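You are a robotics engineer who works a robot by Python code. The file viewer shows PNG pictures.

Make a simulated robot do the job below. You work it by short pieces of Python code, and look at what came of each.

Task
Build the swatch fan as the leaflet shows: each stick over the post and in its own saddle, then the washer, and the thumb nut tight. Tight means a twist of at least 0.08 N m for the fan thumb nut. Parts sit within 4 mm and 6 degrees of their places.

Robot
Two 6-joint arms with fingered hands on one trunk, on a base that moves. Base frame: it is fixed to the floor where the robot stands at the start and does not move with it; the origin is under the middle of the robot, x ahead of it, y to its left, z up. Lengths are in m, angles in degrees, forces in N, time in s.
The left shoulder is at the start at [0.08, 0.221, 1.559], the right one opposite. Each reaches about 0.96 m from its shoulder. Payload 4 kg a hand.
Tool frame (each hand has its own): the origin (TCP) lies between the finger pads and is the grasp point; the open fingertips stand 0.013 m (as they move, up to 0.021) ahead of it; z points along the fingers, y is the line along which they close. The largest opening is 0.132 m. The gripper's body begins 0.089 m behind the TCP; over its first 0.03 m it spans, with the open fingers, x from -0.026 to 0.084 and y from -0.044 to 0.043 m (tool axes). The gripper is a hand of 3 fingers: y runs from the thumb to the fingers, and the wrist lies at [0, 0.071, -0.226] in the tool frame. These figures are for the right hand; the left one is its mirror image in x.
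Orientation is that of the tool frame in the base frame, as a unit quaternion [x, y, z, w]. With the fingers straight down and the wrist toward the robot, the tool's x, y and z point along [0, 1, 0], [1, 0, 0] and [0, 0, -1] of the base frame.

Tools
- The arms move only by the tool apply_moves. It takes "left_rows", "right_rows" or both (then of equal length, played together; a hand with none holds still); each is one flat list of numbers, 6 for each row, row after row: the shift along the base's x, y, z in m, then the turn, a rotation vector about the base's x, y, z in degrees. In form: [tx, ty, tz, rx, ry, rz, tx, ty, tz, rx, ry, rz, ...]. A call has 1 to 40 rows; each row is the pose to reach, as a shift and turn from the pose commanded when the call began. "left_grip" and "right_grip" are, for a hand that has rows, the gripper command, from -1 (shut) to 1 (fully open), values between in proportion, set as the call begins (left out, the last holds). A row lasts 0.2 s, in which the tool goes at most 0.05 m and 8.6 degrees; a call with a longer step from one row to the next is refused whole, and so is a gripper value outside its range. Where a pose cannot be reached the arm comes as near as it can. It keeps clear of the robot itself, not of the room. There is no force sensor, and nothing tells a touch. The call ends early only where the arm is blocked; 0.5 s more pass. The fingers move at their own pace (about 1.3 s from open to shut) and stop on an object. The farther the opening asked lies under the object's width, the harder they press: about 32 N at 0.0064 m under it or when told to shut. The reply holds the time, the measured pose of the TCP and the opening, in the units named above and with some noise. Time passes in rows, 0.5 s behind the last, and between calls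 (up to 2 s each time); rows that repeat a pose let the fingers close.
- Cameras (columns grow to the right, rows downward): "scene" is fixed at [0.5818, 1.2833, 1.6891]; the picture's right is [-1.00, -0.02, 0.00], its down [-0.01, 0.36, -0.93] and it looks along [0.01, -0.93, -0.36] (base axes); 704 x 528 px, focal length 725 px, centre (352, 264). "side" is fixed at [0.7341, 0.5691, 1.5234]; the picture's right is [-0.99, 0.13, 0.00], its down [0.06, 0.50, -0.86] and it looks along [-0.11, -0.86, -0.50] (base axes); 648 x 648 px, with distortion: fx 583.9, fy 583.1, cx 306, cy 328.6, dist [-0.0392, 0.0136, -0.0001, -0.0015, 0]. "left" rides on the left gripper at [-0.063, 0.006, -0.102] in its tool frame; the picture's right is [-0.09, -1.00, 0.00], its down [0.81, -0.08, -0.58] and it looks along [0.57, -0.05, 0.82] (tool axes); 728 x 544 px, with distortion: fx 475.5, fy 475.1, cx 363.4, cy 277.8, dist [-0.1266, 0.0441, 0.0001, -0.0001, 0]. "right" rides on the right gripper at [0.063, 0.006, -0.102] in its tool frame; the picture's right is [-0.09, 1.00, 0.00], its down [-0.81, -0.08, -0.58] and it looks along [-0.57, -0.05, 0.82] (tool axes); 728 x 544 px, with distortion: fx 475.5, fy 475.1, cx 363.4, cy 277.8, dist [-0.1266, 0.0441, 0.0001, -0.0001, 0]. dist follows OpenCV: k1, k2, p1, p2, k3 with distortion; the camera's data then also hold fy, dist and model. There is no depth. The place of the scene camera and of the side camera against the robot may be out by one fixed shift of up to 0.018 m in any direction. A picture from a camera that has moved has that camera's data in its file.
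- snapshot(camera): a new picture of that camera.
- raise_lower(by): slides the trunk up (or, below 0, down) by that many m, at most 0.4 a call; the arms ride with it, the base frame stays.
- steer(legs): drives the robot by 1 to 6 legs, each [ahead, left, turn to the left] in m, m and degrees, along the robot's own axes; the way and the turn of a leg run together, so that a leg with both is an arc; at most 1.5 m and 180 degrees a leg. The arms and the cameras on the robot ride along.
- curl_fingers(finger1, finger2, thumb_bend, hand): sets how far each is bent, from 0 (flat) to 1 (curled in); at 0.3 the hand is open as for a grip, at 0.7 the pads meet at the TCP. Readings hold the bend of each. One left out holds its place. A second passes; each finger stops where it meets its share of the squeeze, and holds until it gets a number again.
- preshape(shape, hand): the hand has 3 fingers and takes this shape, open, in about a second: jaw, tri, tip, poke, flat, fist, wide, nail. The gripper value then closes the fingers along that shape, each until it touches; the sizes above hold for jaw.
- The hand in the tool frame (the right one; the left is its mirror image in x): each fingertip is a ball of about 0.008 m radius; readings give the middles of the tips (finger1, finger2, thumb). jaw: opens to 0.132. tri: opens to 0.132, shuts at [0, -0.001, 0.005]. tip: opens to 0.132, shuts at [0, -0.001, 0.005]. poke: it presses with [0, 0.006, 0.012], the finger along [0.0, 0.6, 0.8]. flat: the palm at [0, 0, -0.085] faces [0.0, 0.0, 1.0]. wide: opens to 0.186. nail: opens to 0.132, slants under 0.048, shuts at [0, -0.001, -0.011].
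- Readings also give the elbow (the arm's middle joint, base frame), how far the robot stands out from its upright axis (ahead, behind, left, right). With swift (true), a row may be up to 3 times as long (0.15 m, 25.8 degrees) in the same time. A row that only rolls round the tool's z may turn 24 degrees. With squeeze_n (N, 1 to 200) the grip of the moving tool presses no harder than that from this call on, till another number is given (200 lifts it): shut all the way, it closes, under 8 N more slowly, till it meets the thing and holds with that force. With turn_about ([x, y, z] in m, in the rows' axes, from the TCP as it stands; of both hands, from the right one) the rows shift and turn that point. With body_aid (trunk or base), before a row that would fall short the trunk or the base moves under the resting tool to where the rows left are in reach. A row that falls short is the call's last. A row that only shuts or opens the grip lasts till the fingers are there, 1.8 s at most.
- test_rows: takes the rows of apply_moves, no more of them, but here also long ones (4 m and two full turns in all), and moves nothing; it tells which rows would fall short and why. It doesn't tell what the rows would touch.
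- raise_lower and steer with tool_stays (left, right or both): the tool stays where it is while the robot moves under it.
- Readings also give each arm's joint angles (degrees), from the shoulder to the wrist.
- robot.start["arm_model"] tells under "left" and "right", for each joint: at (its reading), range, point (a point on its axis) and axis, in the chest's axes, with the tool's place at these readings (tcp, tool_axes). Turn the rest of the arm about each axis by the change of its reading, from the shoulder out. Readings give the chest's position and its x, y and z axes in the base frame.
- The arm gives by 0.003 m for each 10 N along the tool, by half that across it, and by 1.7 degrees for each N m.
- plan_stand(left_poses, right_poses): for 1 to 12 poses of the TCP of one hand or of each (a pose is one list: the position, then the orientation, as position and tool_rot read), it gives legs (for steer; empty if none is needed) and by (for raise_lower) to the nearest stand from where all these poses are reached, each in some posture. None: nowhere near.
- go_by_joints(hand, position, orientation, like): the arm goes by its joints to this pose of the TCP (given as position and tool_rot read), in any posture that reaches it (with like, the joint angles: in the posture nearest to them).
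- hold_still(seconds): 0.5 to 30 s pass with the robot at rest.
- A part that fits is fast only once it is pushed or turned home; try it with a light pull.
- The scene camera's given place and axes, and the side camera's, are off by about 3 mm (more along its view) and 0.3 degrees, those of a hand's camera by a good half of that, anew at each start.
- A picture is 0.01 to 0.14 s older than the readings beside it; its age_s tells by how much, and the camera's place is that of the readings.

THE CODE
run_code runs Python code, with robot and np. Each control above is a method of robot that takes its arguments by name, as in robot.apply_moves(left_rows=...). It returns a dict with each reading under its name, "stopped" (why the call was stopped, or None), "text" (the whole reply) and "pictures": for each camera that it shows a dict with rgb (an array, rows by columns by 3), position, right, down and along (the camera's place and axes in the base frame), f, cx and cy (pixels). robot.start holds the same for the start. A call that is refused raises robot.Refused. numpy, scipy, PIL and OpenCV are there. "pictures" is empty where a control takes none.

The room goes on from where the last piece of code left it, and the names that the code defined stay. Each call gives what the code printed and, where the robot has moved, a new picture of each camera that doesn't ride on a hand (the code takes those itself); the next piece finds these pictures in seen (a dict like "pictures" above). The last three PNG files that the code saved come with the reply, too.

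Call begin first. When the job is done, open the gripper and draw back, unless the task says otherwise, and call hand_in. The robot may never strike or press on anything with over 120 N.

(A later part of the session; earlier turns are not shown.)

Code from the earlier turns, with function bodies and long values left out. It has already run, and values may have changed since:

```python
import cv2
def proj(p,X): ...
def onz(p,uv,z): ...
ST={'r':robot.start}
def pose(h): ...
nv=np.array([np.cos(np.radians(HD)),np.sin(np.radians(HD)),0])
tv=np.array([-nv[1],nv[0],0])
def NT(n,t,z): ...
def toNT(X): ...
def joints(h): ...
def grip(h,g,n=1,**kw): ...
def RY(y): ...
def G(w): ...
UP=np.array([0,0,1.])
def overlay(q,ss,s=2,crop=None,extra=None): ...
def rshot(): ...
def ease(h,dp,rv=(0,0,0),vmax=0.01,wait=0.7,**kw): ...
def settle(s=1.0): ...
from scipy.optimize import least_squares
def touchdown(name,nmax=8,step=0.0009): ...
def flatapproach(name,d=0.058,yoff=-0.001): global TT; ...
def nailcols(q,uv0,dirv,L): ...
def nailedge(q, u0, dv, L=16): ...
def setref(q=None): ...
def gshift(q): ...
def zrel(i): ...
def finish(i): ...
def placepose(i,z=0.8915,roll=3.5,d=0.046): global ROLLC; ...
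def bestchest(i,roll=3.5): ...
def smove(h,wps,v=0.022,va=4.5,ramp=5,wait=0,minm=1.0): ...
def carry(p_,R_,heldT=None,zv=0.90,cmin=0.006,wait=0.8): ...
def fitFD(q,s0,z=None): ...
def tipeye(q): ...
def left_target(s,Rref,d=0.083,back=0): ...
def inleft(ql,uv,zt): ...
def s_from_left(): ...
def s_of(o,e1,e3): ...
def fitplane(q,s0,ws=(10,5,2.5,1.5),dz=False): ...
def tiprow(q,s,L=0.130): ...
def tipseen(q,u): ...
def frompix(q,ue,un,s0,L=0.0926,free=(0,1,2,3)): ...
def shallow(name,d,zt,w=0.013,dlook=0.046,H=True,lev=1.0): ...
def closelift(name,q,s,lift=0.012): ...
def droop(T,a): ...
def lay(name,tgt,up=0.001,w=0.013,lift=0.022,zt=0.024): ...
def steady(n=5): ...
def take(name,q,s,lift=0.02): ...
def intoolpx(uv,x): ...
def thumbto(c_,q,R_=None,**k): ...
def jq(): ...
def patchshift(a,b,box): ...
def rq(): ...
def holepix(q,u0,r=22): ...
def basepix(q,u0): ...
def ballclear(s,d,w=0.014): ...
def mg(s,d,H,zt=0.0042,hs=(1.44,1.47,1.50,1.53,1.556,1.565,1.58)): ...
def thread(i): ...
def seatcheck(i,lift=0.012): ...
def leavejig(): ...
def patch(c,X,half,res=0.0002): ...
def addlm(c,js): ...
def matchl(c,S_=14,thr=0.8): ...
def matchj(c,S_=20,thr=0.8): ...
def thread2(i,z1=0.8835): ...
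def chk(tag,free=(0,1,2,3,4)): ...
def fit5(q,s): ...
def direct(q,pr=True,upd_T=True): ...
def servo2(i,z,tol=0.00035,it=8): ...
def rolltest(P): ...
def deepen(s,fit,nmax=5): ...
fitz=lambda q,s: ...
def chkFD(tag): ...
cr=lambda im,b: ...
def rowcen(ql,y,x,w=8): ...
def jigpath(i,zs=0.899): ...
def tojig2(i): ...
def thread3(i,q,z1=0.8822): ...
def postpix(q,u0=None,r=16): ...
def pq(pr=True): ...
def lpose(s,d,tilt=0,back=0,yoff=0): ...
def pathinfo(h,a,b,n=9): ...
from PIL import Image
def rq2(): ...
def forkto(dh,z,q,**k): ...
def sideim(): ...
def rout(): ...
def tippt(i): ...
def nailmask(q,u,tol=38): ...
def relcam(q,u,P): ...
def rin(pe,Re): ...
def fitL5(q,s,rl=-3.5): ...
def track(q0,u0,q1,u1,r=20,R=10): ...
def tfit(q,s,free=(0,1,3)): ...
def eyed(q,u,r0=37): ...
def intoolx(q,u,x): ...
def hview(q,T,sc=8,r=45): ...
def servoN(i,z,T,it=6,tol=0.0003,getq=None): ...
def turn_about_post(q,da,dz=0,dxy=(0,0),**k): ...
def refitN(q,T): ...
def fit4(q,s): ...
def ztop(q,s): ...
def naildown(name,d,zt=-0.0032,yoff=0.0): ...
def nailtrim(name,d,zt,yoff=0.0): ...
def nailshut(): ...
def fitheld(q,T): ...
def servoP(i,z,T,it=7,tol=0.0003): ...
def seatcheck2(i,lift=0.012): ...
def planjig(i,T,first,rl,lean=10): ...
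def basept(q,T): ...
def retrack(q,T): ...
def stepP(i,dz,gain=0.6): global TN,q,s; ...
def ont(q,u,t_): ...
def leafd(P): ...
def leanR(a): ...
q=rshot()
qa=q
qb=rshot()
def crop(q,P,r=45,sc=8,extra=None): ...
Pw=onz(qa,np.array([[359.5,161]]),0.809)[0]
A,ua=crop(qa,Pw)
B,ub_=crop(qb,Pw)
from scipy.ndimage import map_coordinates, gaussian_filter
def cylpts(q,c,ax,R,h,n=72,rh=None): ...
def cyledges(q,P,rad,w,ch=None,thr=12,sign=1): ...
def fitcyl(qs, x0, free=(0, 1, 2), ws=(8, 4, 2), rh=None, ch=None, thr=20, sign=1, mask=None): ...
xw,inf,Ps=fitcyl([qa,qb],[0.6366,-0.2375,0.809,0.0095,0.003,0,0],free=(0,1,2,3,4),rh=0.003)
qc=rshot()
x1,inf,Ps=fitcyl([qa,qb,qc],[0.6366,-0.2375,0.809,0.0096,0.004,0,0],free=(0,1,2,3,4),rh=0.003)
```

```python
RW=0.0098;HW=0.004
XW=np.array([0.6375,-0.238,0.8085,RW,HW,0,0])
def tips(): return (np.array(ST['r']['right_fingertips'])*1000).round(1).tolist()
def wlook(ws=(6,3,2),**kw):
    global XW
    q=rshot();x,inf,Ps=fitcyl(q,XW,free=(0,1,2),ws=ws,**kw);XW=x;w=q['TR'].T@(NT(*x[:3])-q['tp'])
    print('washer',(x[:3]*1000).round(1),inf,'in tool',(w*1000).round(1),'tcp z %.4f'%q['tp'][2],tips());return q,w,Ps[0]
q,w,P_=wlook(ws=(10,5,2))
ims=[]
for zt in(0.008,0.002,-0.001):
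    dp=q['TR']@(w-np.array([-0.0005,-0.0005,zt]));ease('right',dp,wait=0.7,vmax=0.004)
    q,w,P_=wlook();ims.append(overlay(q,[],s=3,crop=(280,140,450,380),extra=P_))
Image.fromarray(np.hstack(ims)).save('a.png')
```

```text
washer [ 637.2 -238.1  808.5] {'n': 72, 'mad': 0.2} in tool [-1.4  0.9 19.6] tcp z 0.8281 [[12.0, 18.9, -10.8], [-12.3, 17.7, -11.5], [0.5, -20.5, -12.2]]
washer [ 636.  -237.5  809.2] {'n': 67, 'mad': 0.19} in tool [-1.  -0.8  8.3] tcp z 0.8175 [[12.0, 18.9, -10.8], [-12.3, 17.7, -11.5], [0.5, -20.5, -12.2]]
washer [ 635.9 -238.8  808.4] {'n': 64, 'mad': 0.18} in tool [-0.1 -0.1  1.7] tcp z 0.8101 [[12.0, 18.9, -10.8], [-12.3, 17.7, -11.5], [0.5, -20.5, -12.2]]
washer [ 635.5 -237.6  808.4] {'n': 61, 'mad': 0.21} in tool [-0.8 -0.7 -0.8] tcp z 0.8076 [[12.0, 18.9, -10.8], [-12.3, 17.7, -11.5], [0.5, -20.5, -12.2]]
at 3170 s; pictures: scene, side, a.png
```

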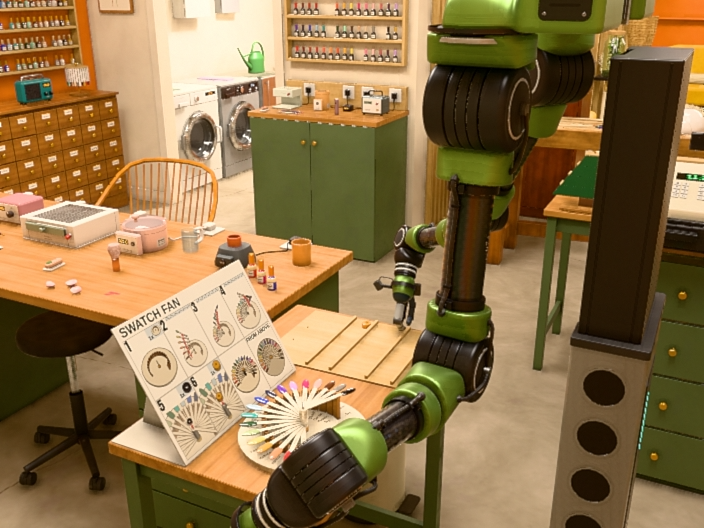

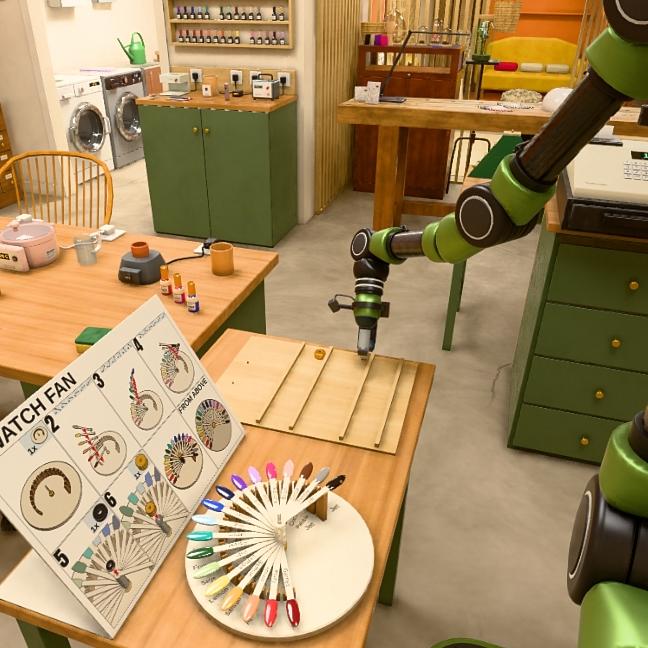

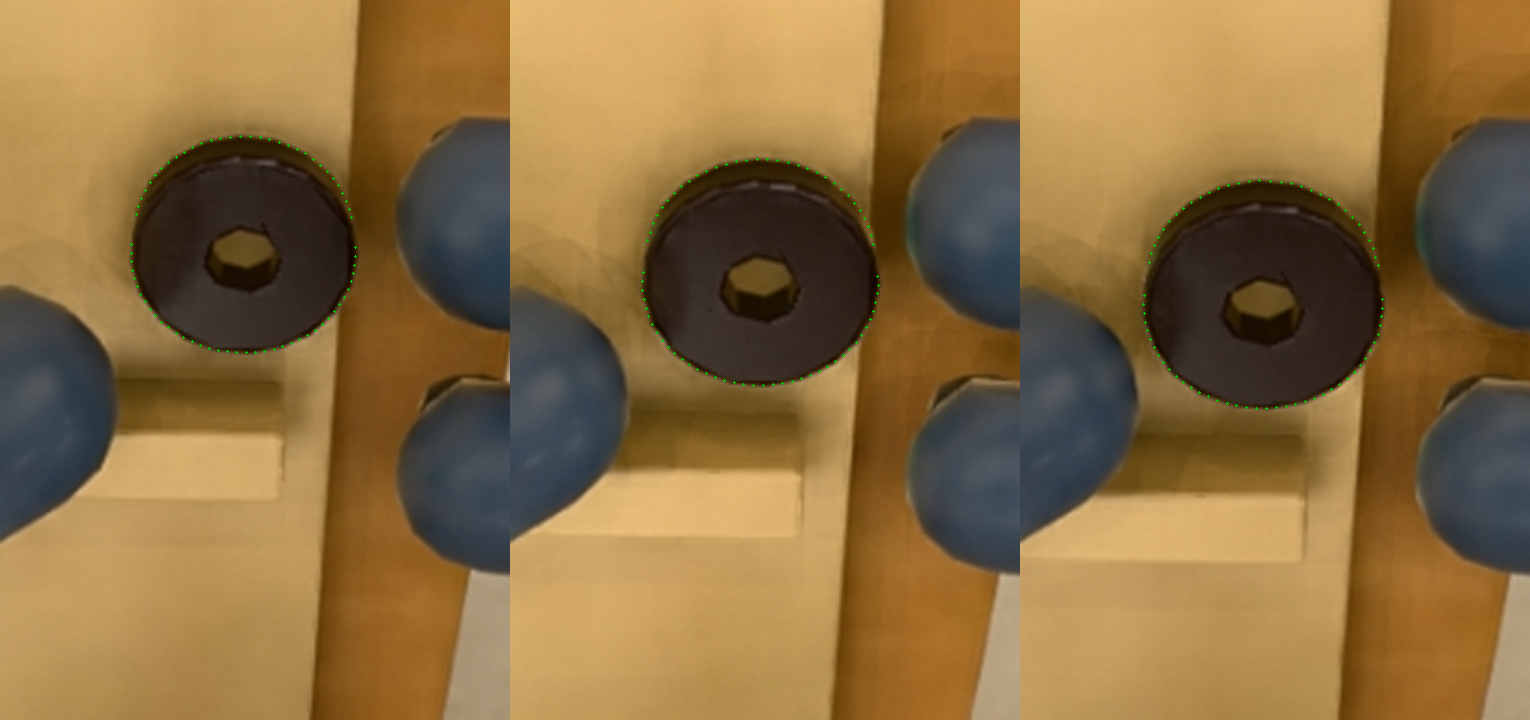

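```python
ims=[];t0=np.array(tips())
for k in range(5):
    wz=w[2];dp=q['TR']@(np.r_[(w[:2]-[0.0,-0.0003])*0.5,0.0015]);ease('right',dp,wait=0.6,vmax=0.003)
    q,w,P_=wlook();ims.append(overlay(q,[],s=3,crop=(280,140,450,380),extra=P_))
    if np.abs(np.array(tips())-t0).max()>0.25 or w[2]<-0.0072: break
Image.fromarray(np.hstack(ims[-3:])).save('a.png')
```

```text
washer [ 635.5 -238.3  808.8] {'n': 64, 'mad': 0.22} in tool [-0.1  0.  -2. ] tcp z 0.8068 [[12.0, 18.9, -10.8], [-12.3, 17.7, -11.5], [0.5, -20.5, -12.2]]
washer [ 636.3 -237.6  809.9] {'n': 64, 'mad': 0.23} in tool [ 0.1 -0.5 -3.9] tcp z 0.8060 [[12.0, 18.9, -10.8], [-12.3, 17.7, -11.5], [0.5, -20.5, -12.2]]
washer [ 636.4 -237.7  809.9] {'n': 62, 'mad': 0.21} in tool [-0.3  0.1 -3.6] tcp z 0.8063 [[12.0, 18.9, -10.8], [-12.3, 17.7, -11.5], [-0.1, -19.6, -11.9]]
at 3174 s; pictures: scene, side, a.png
```

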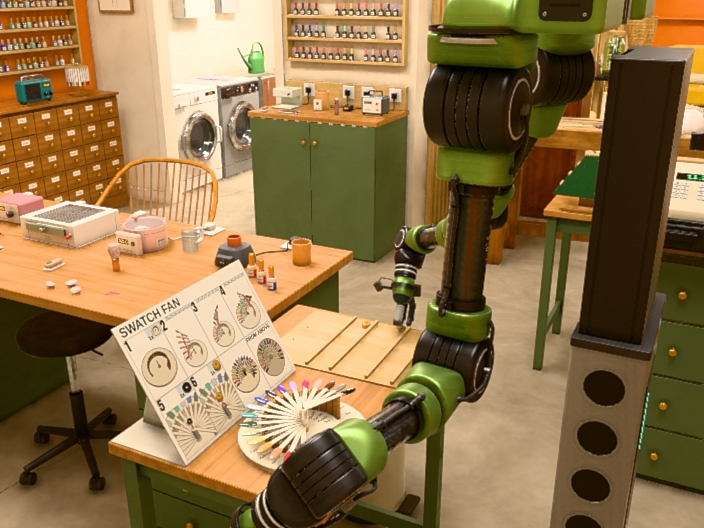

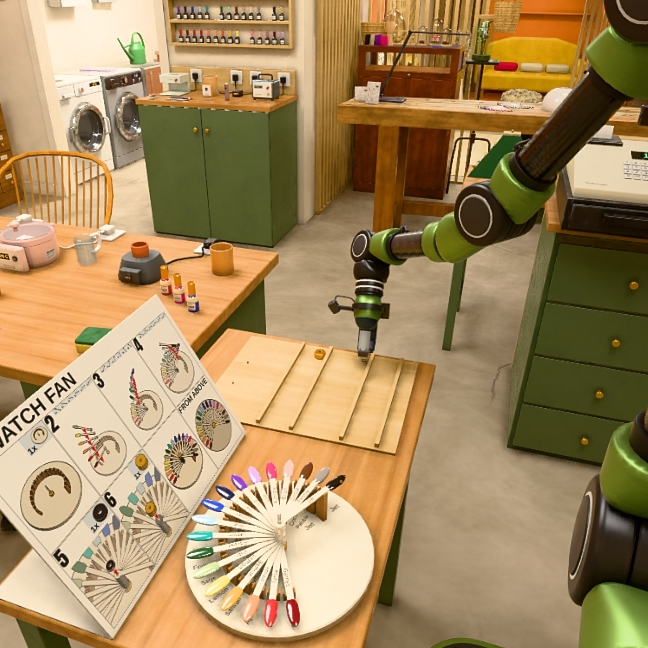

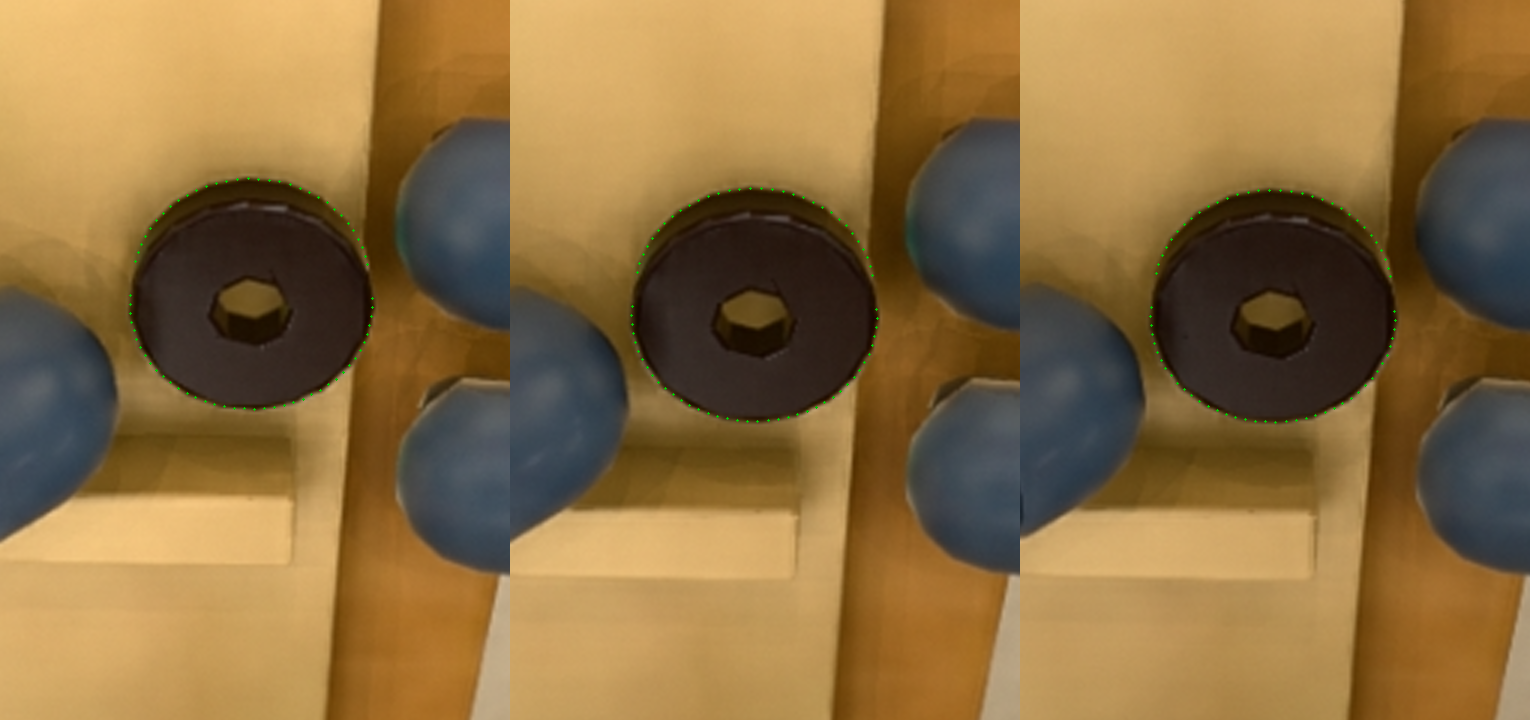

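```python
RW=0.0096;XW[3]=RW
ease('right',(0,0,0.0016),wait=0.6,vmax=0.003)
q,w,P_=wlook();ims=[overlay(q,[],s=3,crop=(280,140,450,380),extra=P_)]
grip('right',-1,squeeze_n=4);settle(1.0)
q=rshot();print(tips());ims.append(overlay(q,[],s=3,crop=(280,140,450,380)))
Image.fromarray(np.hstack(ims[-3:])).save('a.png')
```

```text
washer [ 637.4 -237.5  811.9] {'n': 65, 'mad': 0.23} in tool [ 1.  -0.3 -5.4] tcp z 0.8065 [[12.0, 18.9, -10.8], [-12.3, 17.7, -11.5], [-0.1, -19.6, -11.9]]
[[12.0, 13.9, -11.2], [-12.1, 8.6, -11.3], [0.1, -12.7, -12.9]]
at 3178 s; pictures: scene, side, a.png
```

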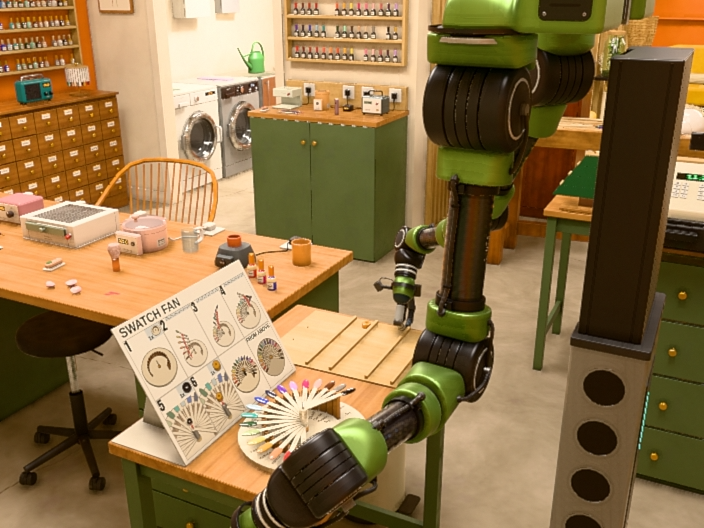

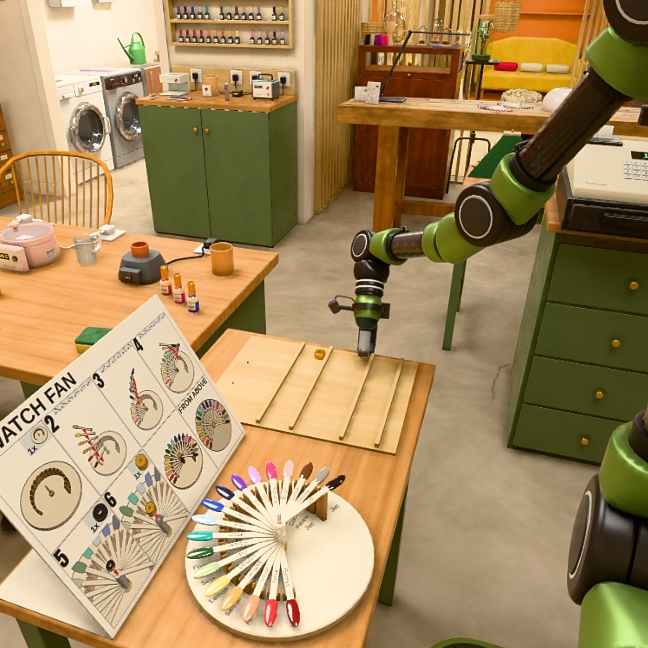

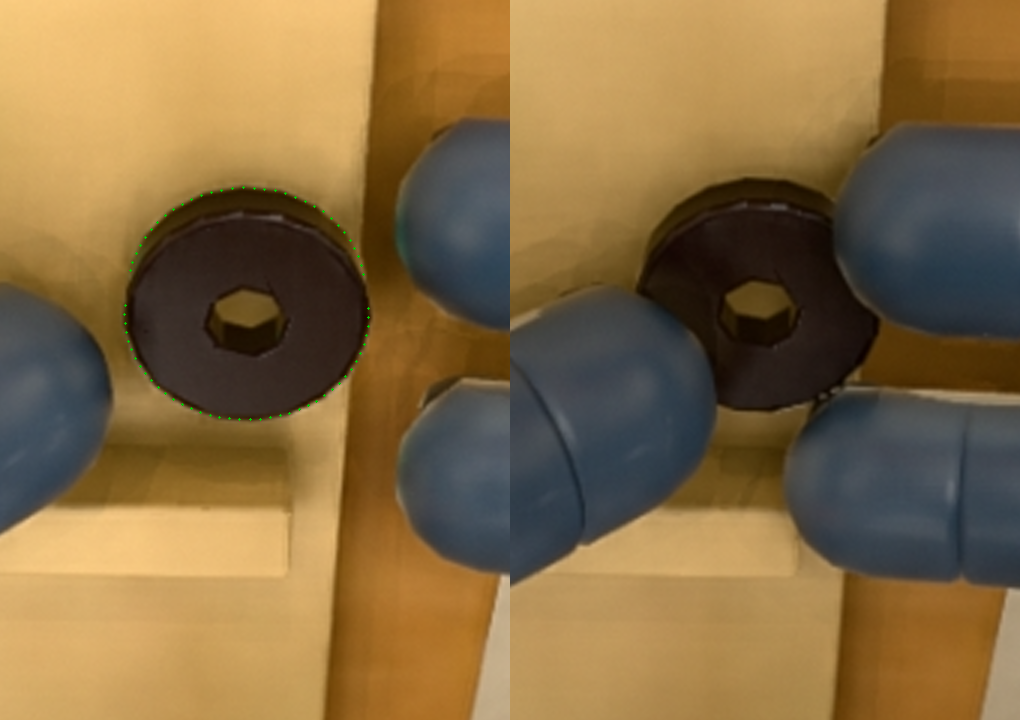

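```python
qw0=q
ease('right',(0,0,0.004),wait=1.0,vmax=0.003)
q=rshot();print(tips());ims.append(overlay(q,[],s=3,crop=(280,140,450,380)))
Image.fromarray(np.hstack(ims[-3:])).save('a.png')
```

```text
[[11.3, 13.1, -10.6], [-12.1, 8.6, -11.3], [0.1, -12.7, -12.9]]
at 3180 s; pictures: scene, side, a.png
```

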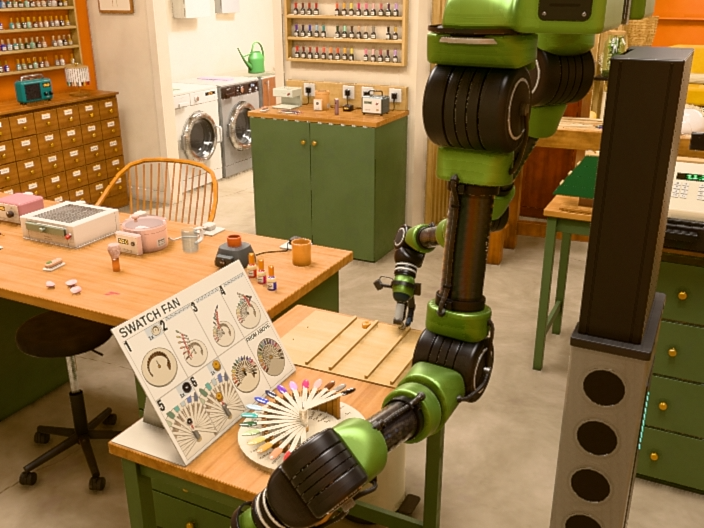

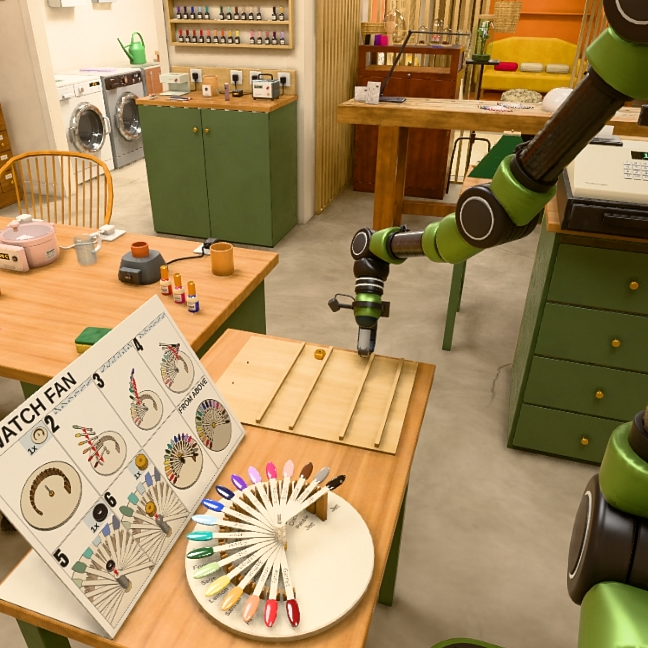

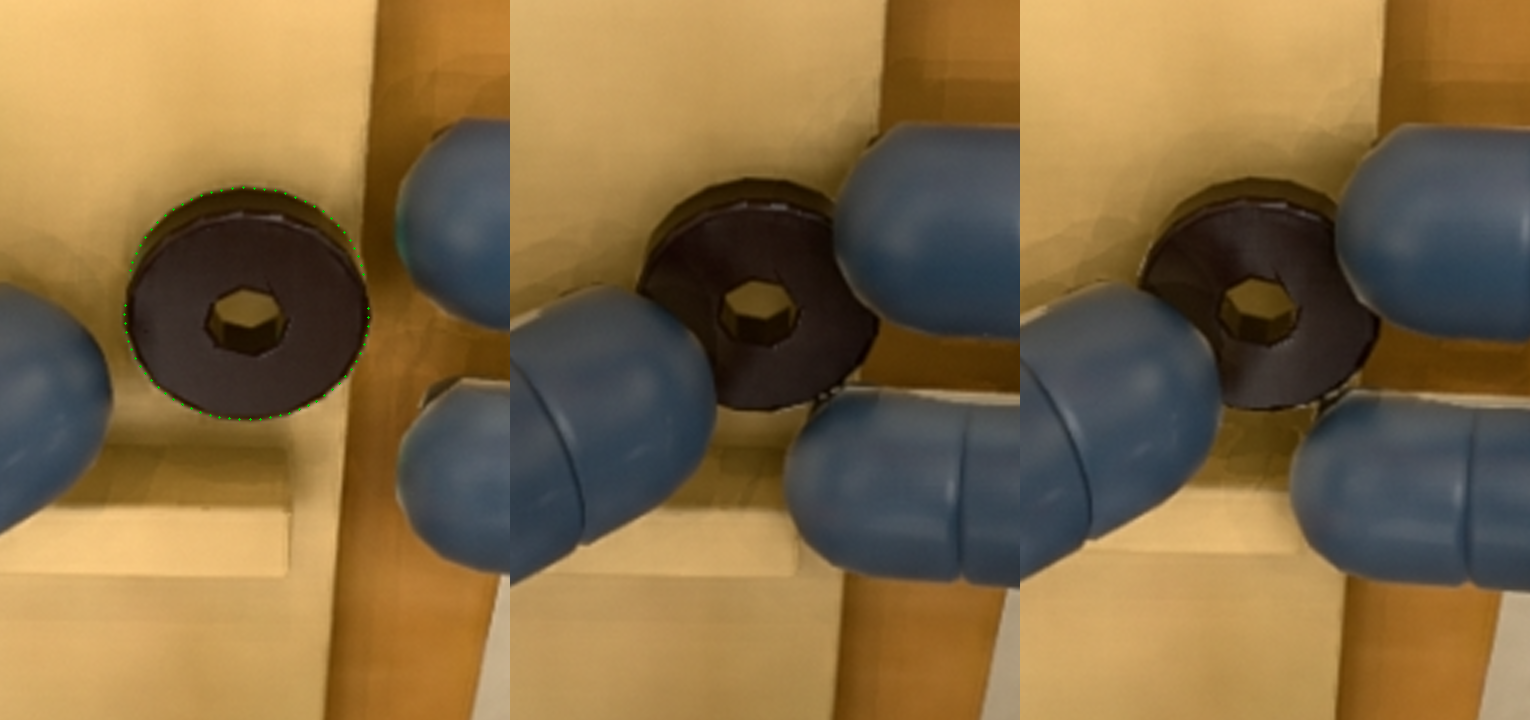

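```python
p0,R0=pose('right')
smove('right',[(p0+nv*0.022+UP*0.002,R0),(NT(0.664,-0.15,p0[2]+0.003),RY(-86)),(NT(0.664,-0.05,p0[2]+0.003),RY(-90))],v=0.012,va=2,wait=1.0)
q=rshot();print(tips())
Image.fromarray(np.hstack([overlay(x,[],s=7,crop=(310,185,420,295)) for x in(qw0,q)])).save('a.png')
```

```text
[[12.0, 13.7, -9.9], [-12.1, 8.6, -11.3], [0.1, -12.7, -12.9]]
at 3186 s; pictures: scene, side, a.png
```

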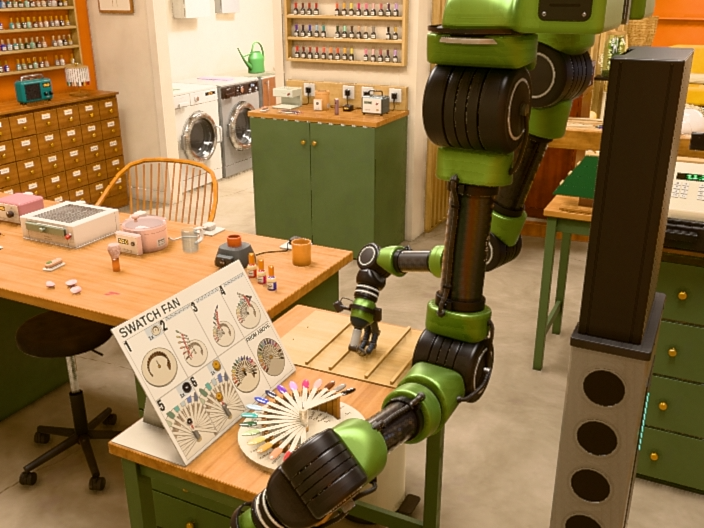

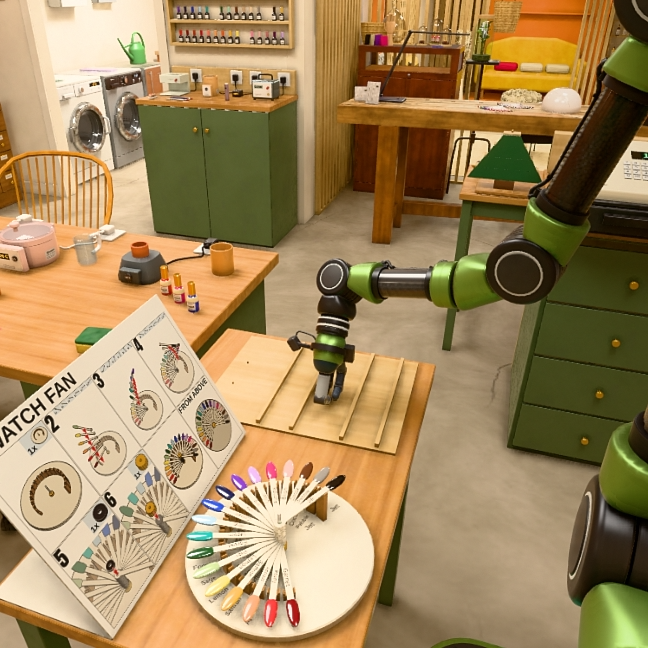

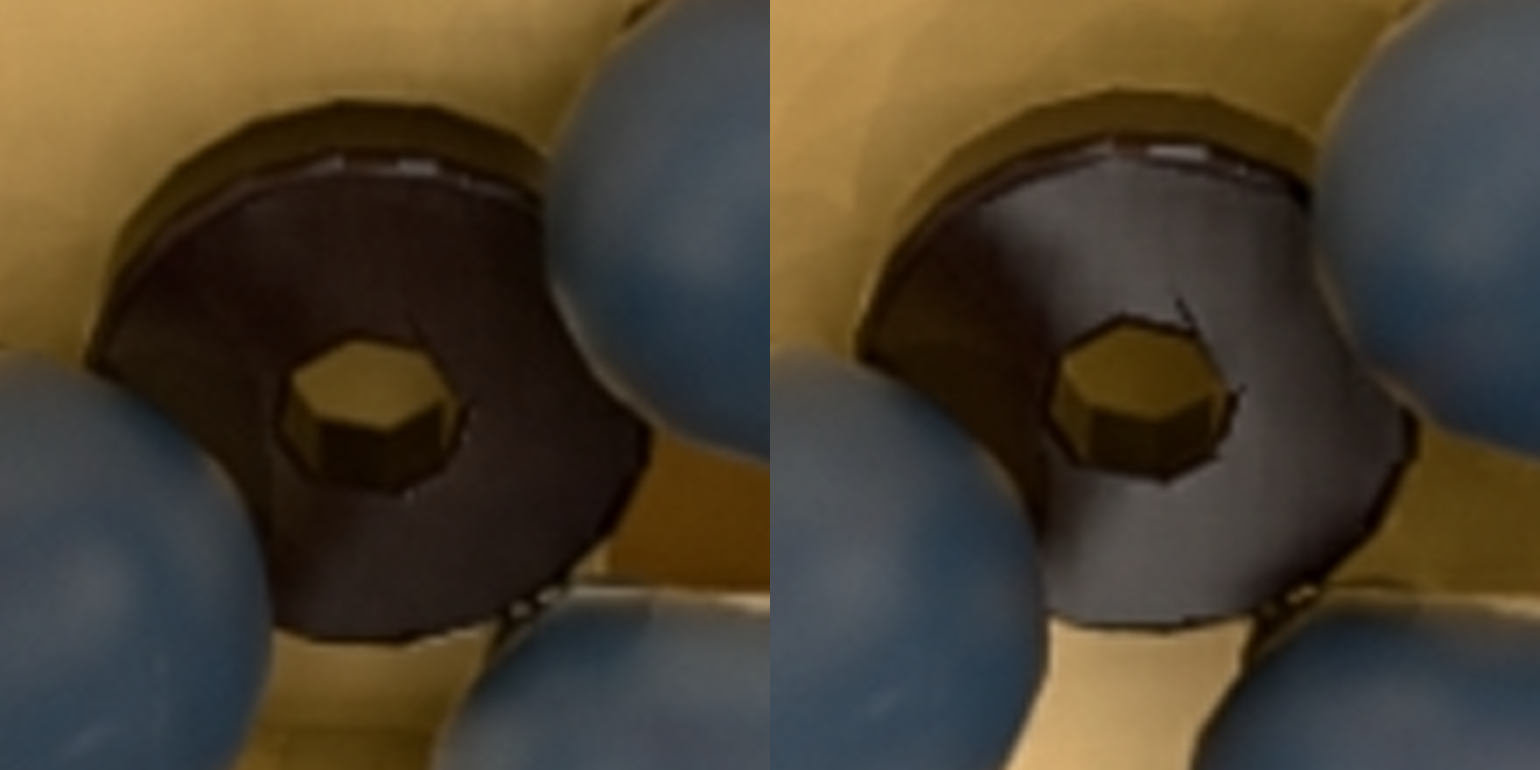

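```python
qw1=q;BW=(345,222,385,262)
for k in range(4):
    settle(2.0);q=rshot();print(patchshift(qw1,q,BW),tips())
Image.fromarray(np.hstack([overlay(x,[],s=7,crop=(310,185,420,295)) for x in(qw1,q)])).save('a.png')
```

```text
(np.float64(0.0), np.float64(0.0)) [[12.0, 13.7, -9.9], [-12.1, 8.6, -11.3], [0.1, -12.7, -12.9]]
(np.float64(-0.19), np.float64(1.0)) [[12.0, 14.1, -11.0], [-12.1, 8.6, -11.3], [0.1, -12.7, -12.9]]
(np.float64(0.01), np.float64(0.07)) [[12.2, 13.9, -9.8], [-12.1, 8.6, -11.3], [0.1, -12.7, -12.9]]
(np.float64(0.01), np.float64(0.07)) [[12.2, 13.9, -9.8], [-12.1, 8.6, -11.3], [0.1, -12.7, -12.9]]
at 3194 s; pictures: scene, side, a.png
```

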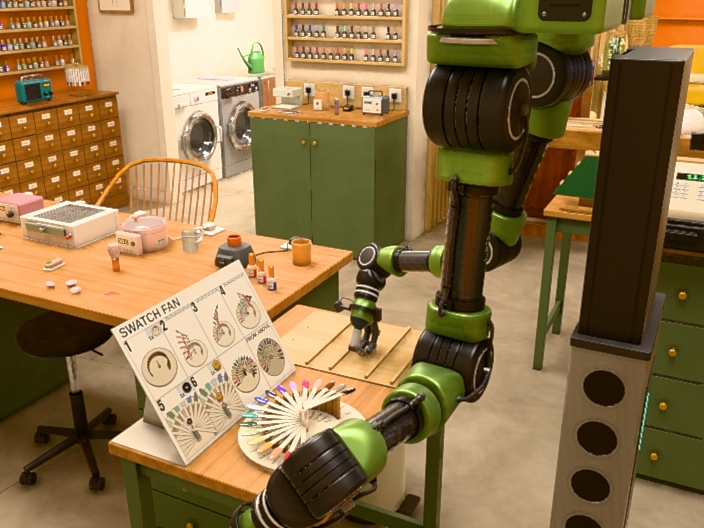

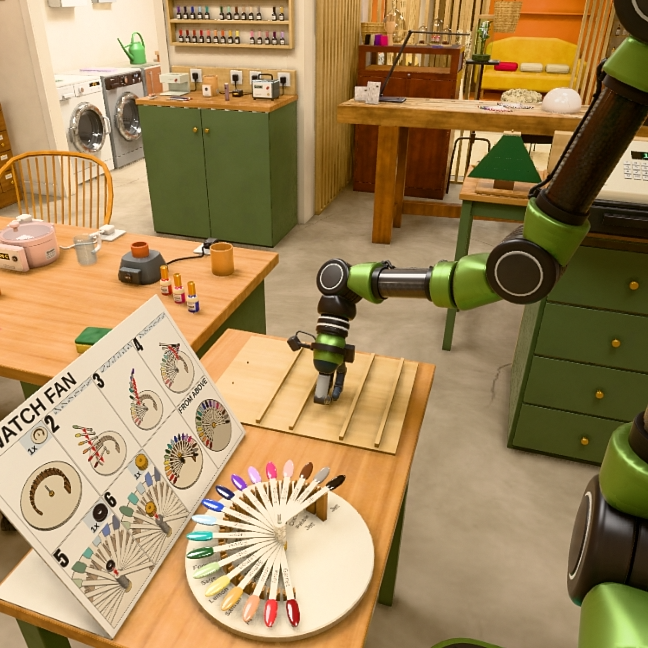

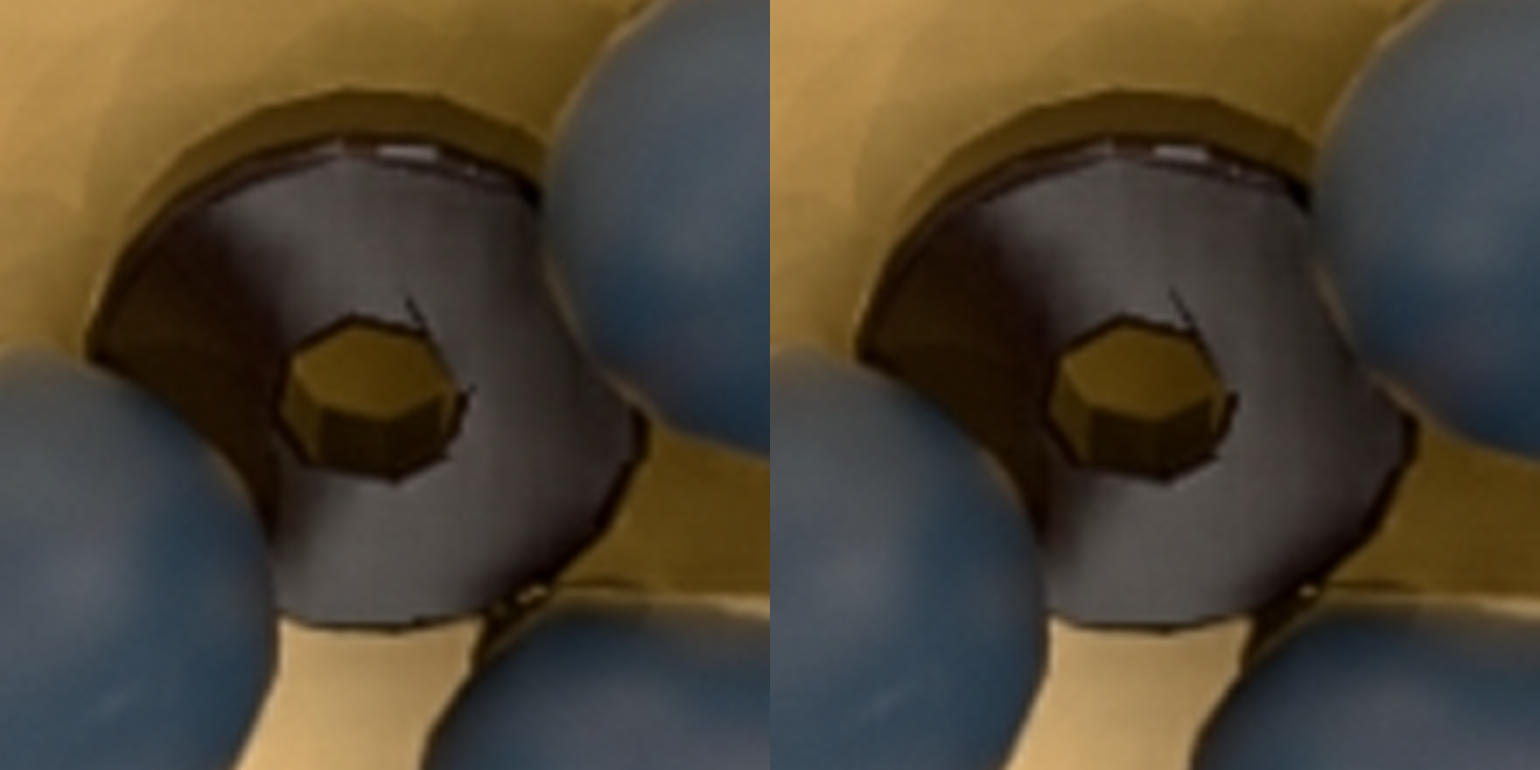

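```python
q=rshot();print(q['tp'][2])
ims=[];zs=[]
ease('right',(0,0,-0.004),wait=0.5,vmax=0.003);q=rshot();print(q['tp'][2],tips());ims.append(overlay(q,[],s=3,crop=(280,140,450,380)))
for k in range(2):
    ease('right',(0,0,-0.0015),wait=0.5,vmax=0.003);q=rshot();print(q['tp'][2],tips());ims.append(overlay(q,[],s=3,crop=(280,140,450,380)))
Image.fromarray(np.hstack(ims[-3:])).save('a.png')
```

```text
0.8125524012114783
0.8078060217959395 [[12.2, 13.9, -9.8], [-12.1, 8.6, -11.3], [0.1, -12.7, -12.9]]
0.8076099333242843 [[12.2, 13.9, -9.8], [-12.1, 8.6, -11.3], [0.1, -12.7, -12.9]]
0.8062335259987667 [[12.2, 13.9, -9.8], [-12.1, 8.6, -11.3], [0.1, -12.7, -12.9]]
at 3198 s; pictures: scene, side, a.png
```

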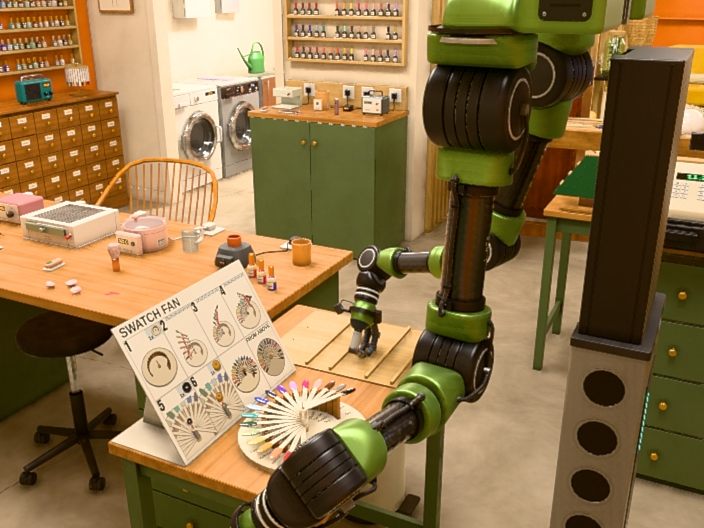

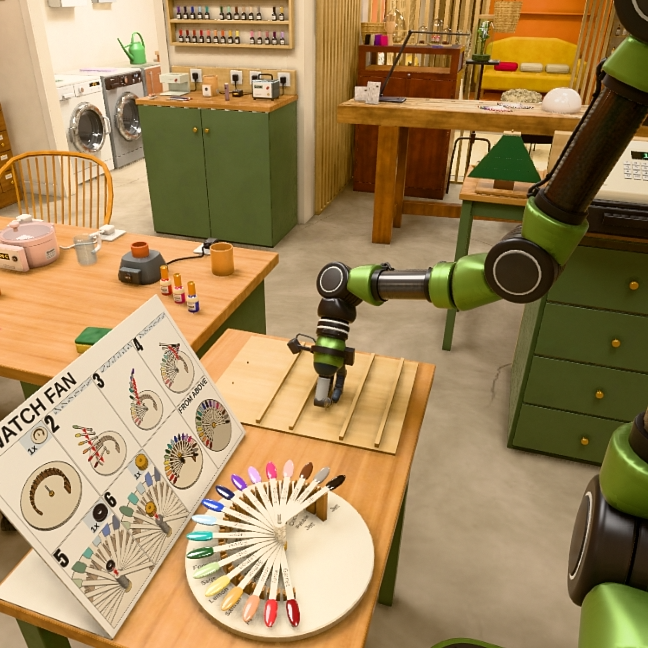

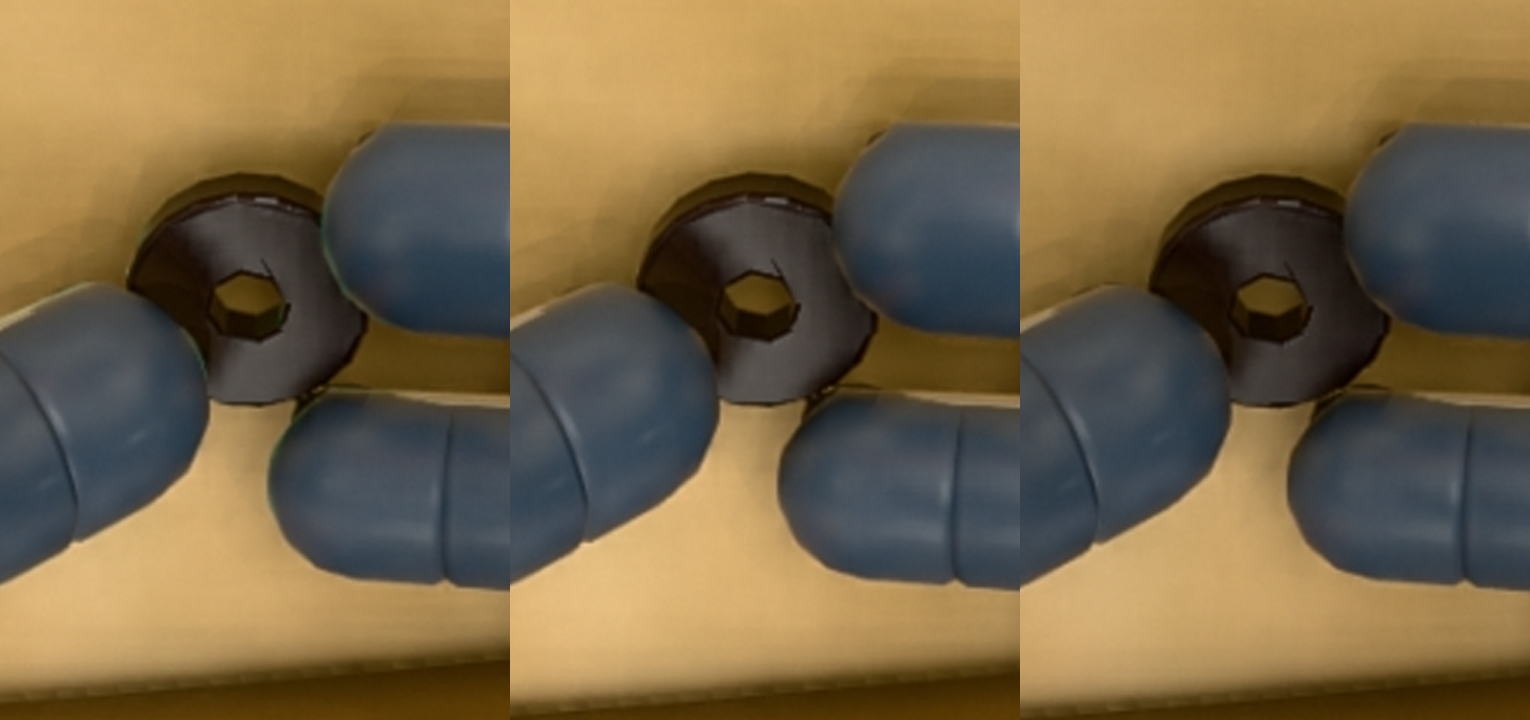

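```python
grip('right',G(0.021),n=3,squeeze_n=8);settle(0.4)
ease('right',(0,0,0.002),wait=0.6,vmax=0.003)
q=rshot();XW[:3]=toNT(q['tp']+q['TR']@np.array([0.002,0,-0.0035]))
q,w,P_=wlook(ws=(9,4,2));ims=[overlay(q,[],s=3,crop=(280,140,450,380),extra=P_)]
for k in range(3):
    if np.abs(w[:2]-[0.0,-0.0005]).max()<0.0004: break
    ease('right',q['TR']@np.r_[(w[:2]-[0.0,-0.0005])*0.85,0],wait=0.6,vmax=0.003);q,w,P_=wlook()
for k in range(4):
    wz=w[2];ease('right',q['TR']@np.r_[(w[:2]-[0.0,-0.0005])*0.5,0.0012],wait=0.6,vmax=0.003);q,w,P_=wlook()
    if w[2]<-0.0053 : break
ims.append(overlay(q,[],s=3,crop=(280,140,450,380),extra=P_))
Image.fromarray(np.hstack(ims[-3:])).save('a.png')
```

```text
washer [667.1 -50.1 810.9] {'n': 65, 'mad': 0.24} in tool [ 2.2  0.2 -4.3] tcp z 0.8066 [[12.4, 18.1, -9.5], [-11.4, 17.8, -10.7], [0.4, -19.6, -12.4]]
washer [666.1 -49.6 810. ] {'n': 66, 'mad': 0.07} in tool [ 0.1 -0.2 -3.8] tcp z 0.8063 [[12.4, 18.1, -9.5], [-11.4, 17.8, -10.7], [0.4, -19.6, -12.4]]
washer [666.2 -48.4 810.5] {'n': 66, 'mad': 0.18} in tool [ 0.  -0.3 -5.1] tcp z 0.8054 [[12.4, 18.1, -9.5], [-11.4, 17.8, -10.7], [0.4, -19.6, -12.4]]
washer [666.3 -48.5 810.7] {'n': 62, 'mad': 0.23} in tool [ 0.2 -0.3 -5.8] tcp z 0.8049 [[12.4, 18.1, -9.5], [-11.4, 17.8, -10.7], [0.3, -19.1, -11.8]]
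at 3205 s; pictures: scene, side, a.png
```

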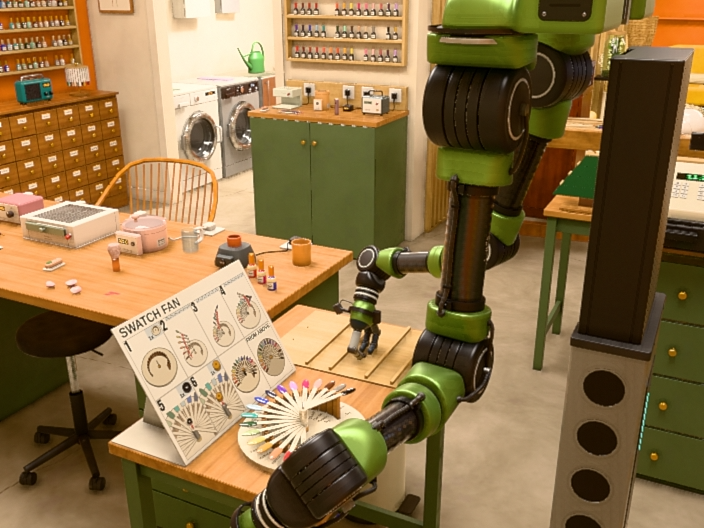

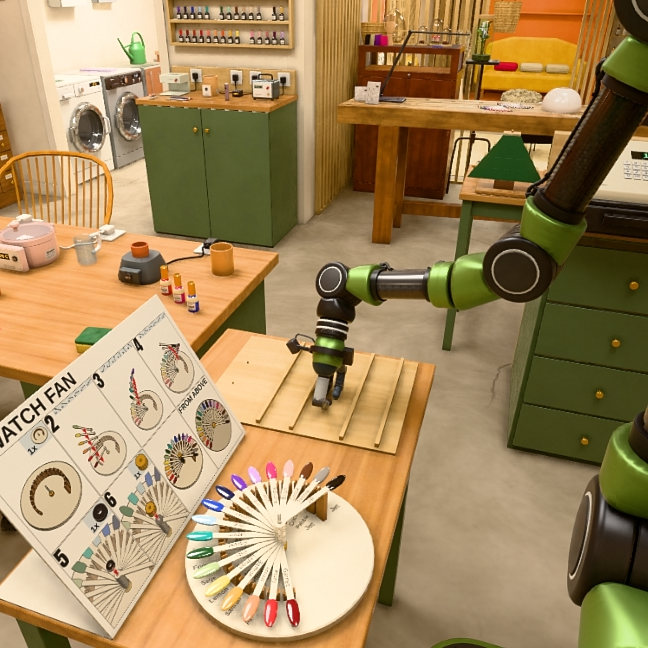

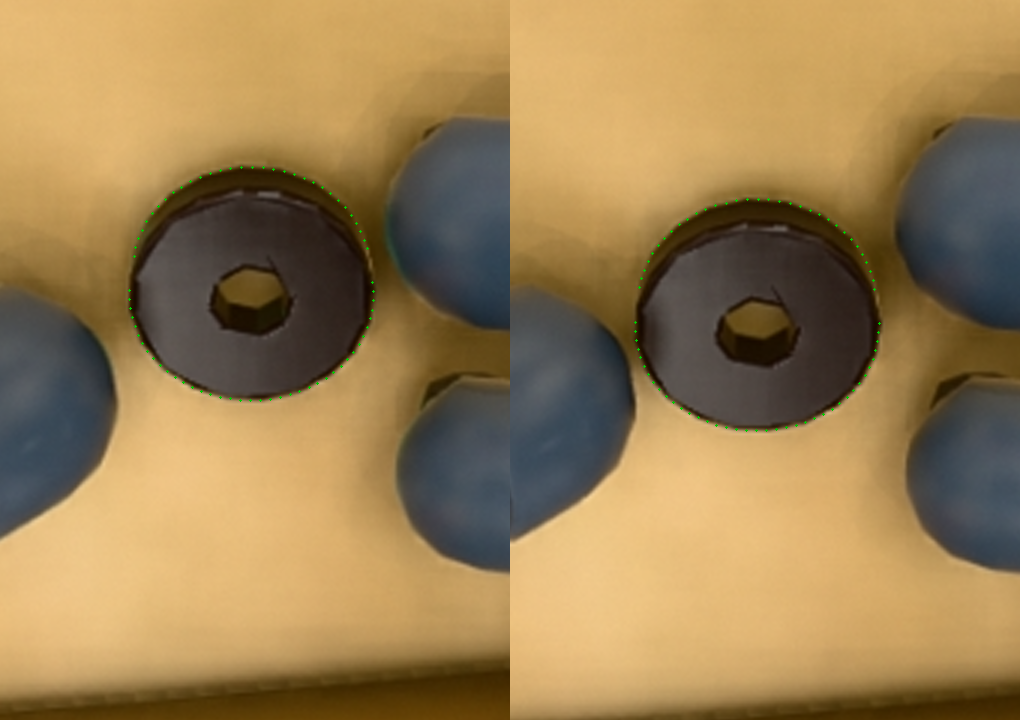

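```python
qpre=q;wpre=w
grip('right',-1,squeeze_n=4);settle(1.0)
qw0=rshot();print(tips())
ease('right',(0,0,0.005),wait=1.0,vmax=0.003)
qw1=rshot();print(tips());BW=(345,228,385,268)
for k in range(3):
    settle(2.0);q=rshot();print(patchshift(qw1,q,BW),tips())
Image.fromarray(np.hstack([overlay(x,[],s=5,crop=(315,190,415,300)) for x in(qw0,qw1,q)])).save('a.png')
```

```text
[[11.9, 13.2, -10.7], [-12.0, 13.2, -10.2], [-0.4, -13.0, -14.3]]
[[11.8, 11.9, -11.3], [-11.9, 12.1, -10.8], [0.0, -12.1, -12.2]]
(np.float64(0.01), np.float64(-0.03)) [[11.8, 11.9, -11.3], [-11.9, 12.1, -10.8], [0.0, -12.1, -12.2]]
(np.float64(1.18), np.float64(-0.75)) [[12.2, 12.5, -11.1], [-11.2, 12.9, -11.8], [0.0, -12.1, -12.2]]
(np.float64(1.18), np.float64(-0.74)) [[12.2, 12.5, -11.1], [-11.2, 12.9, -11.8], [0.0, -12.1, -12.2]]
at 3216 s; pictures: scene, side, a.png
```

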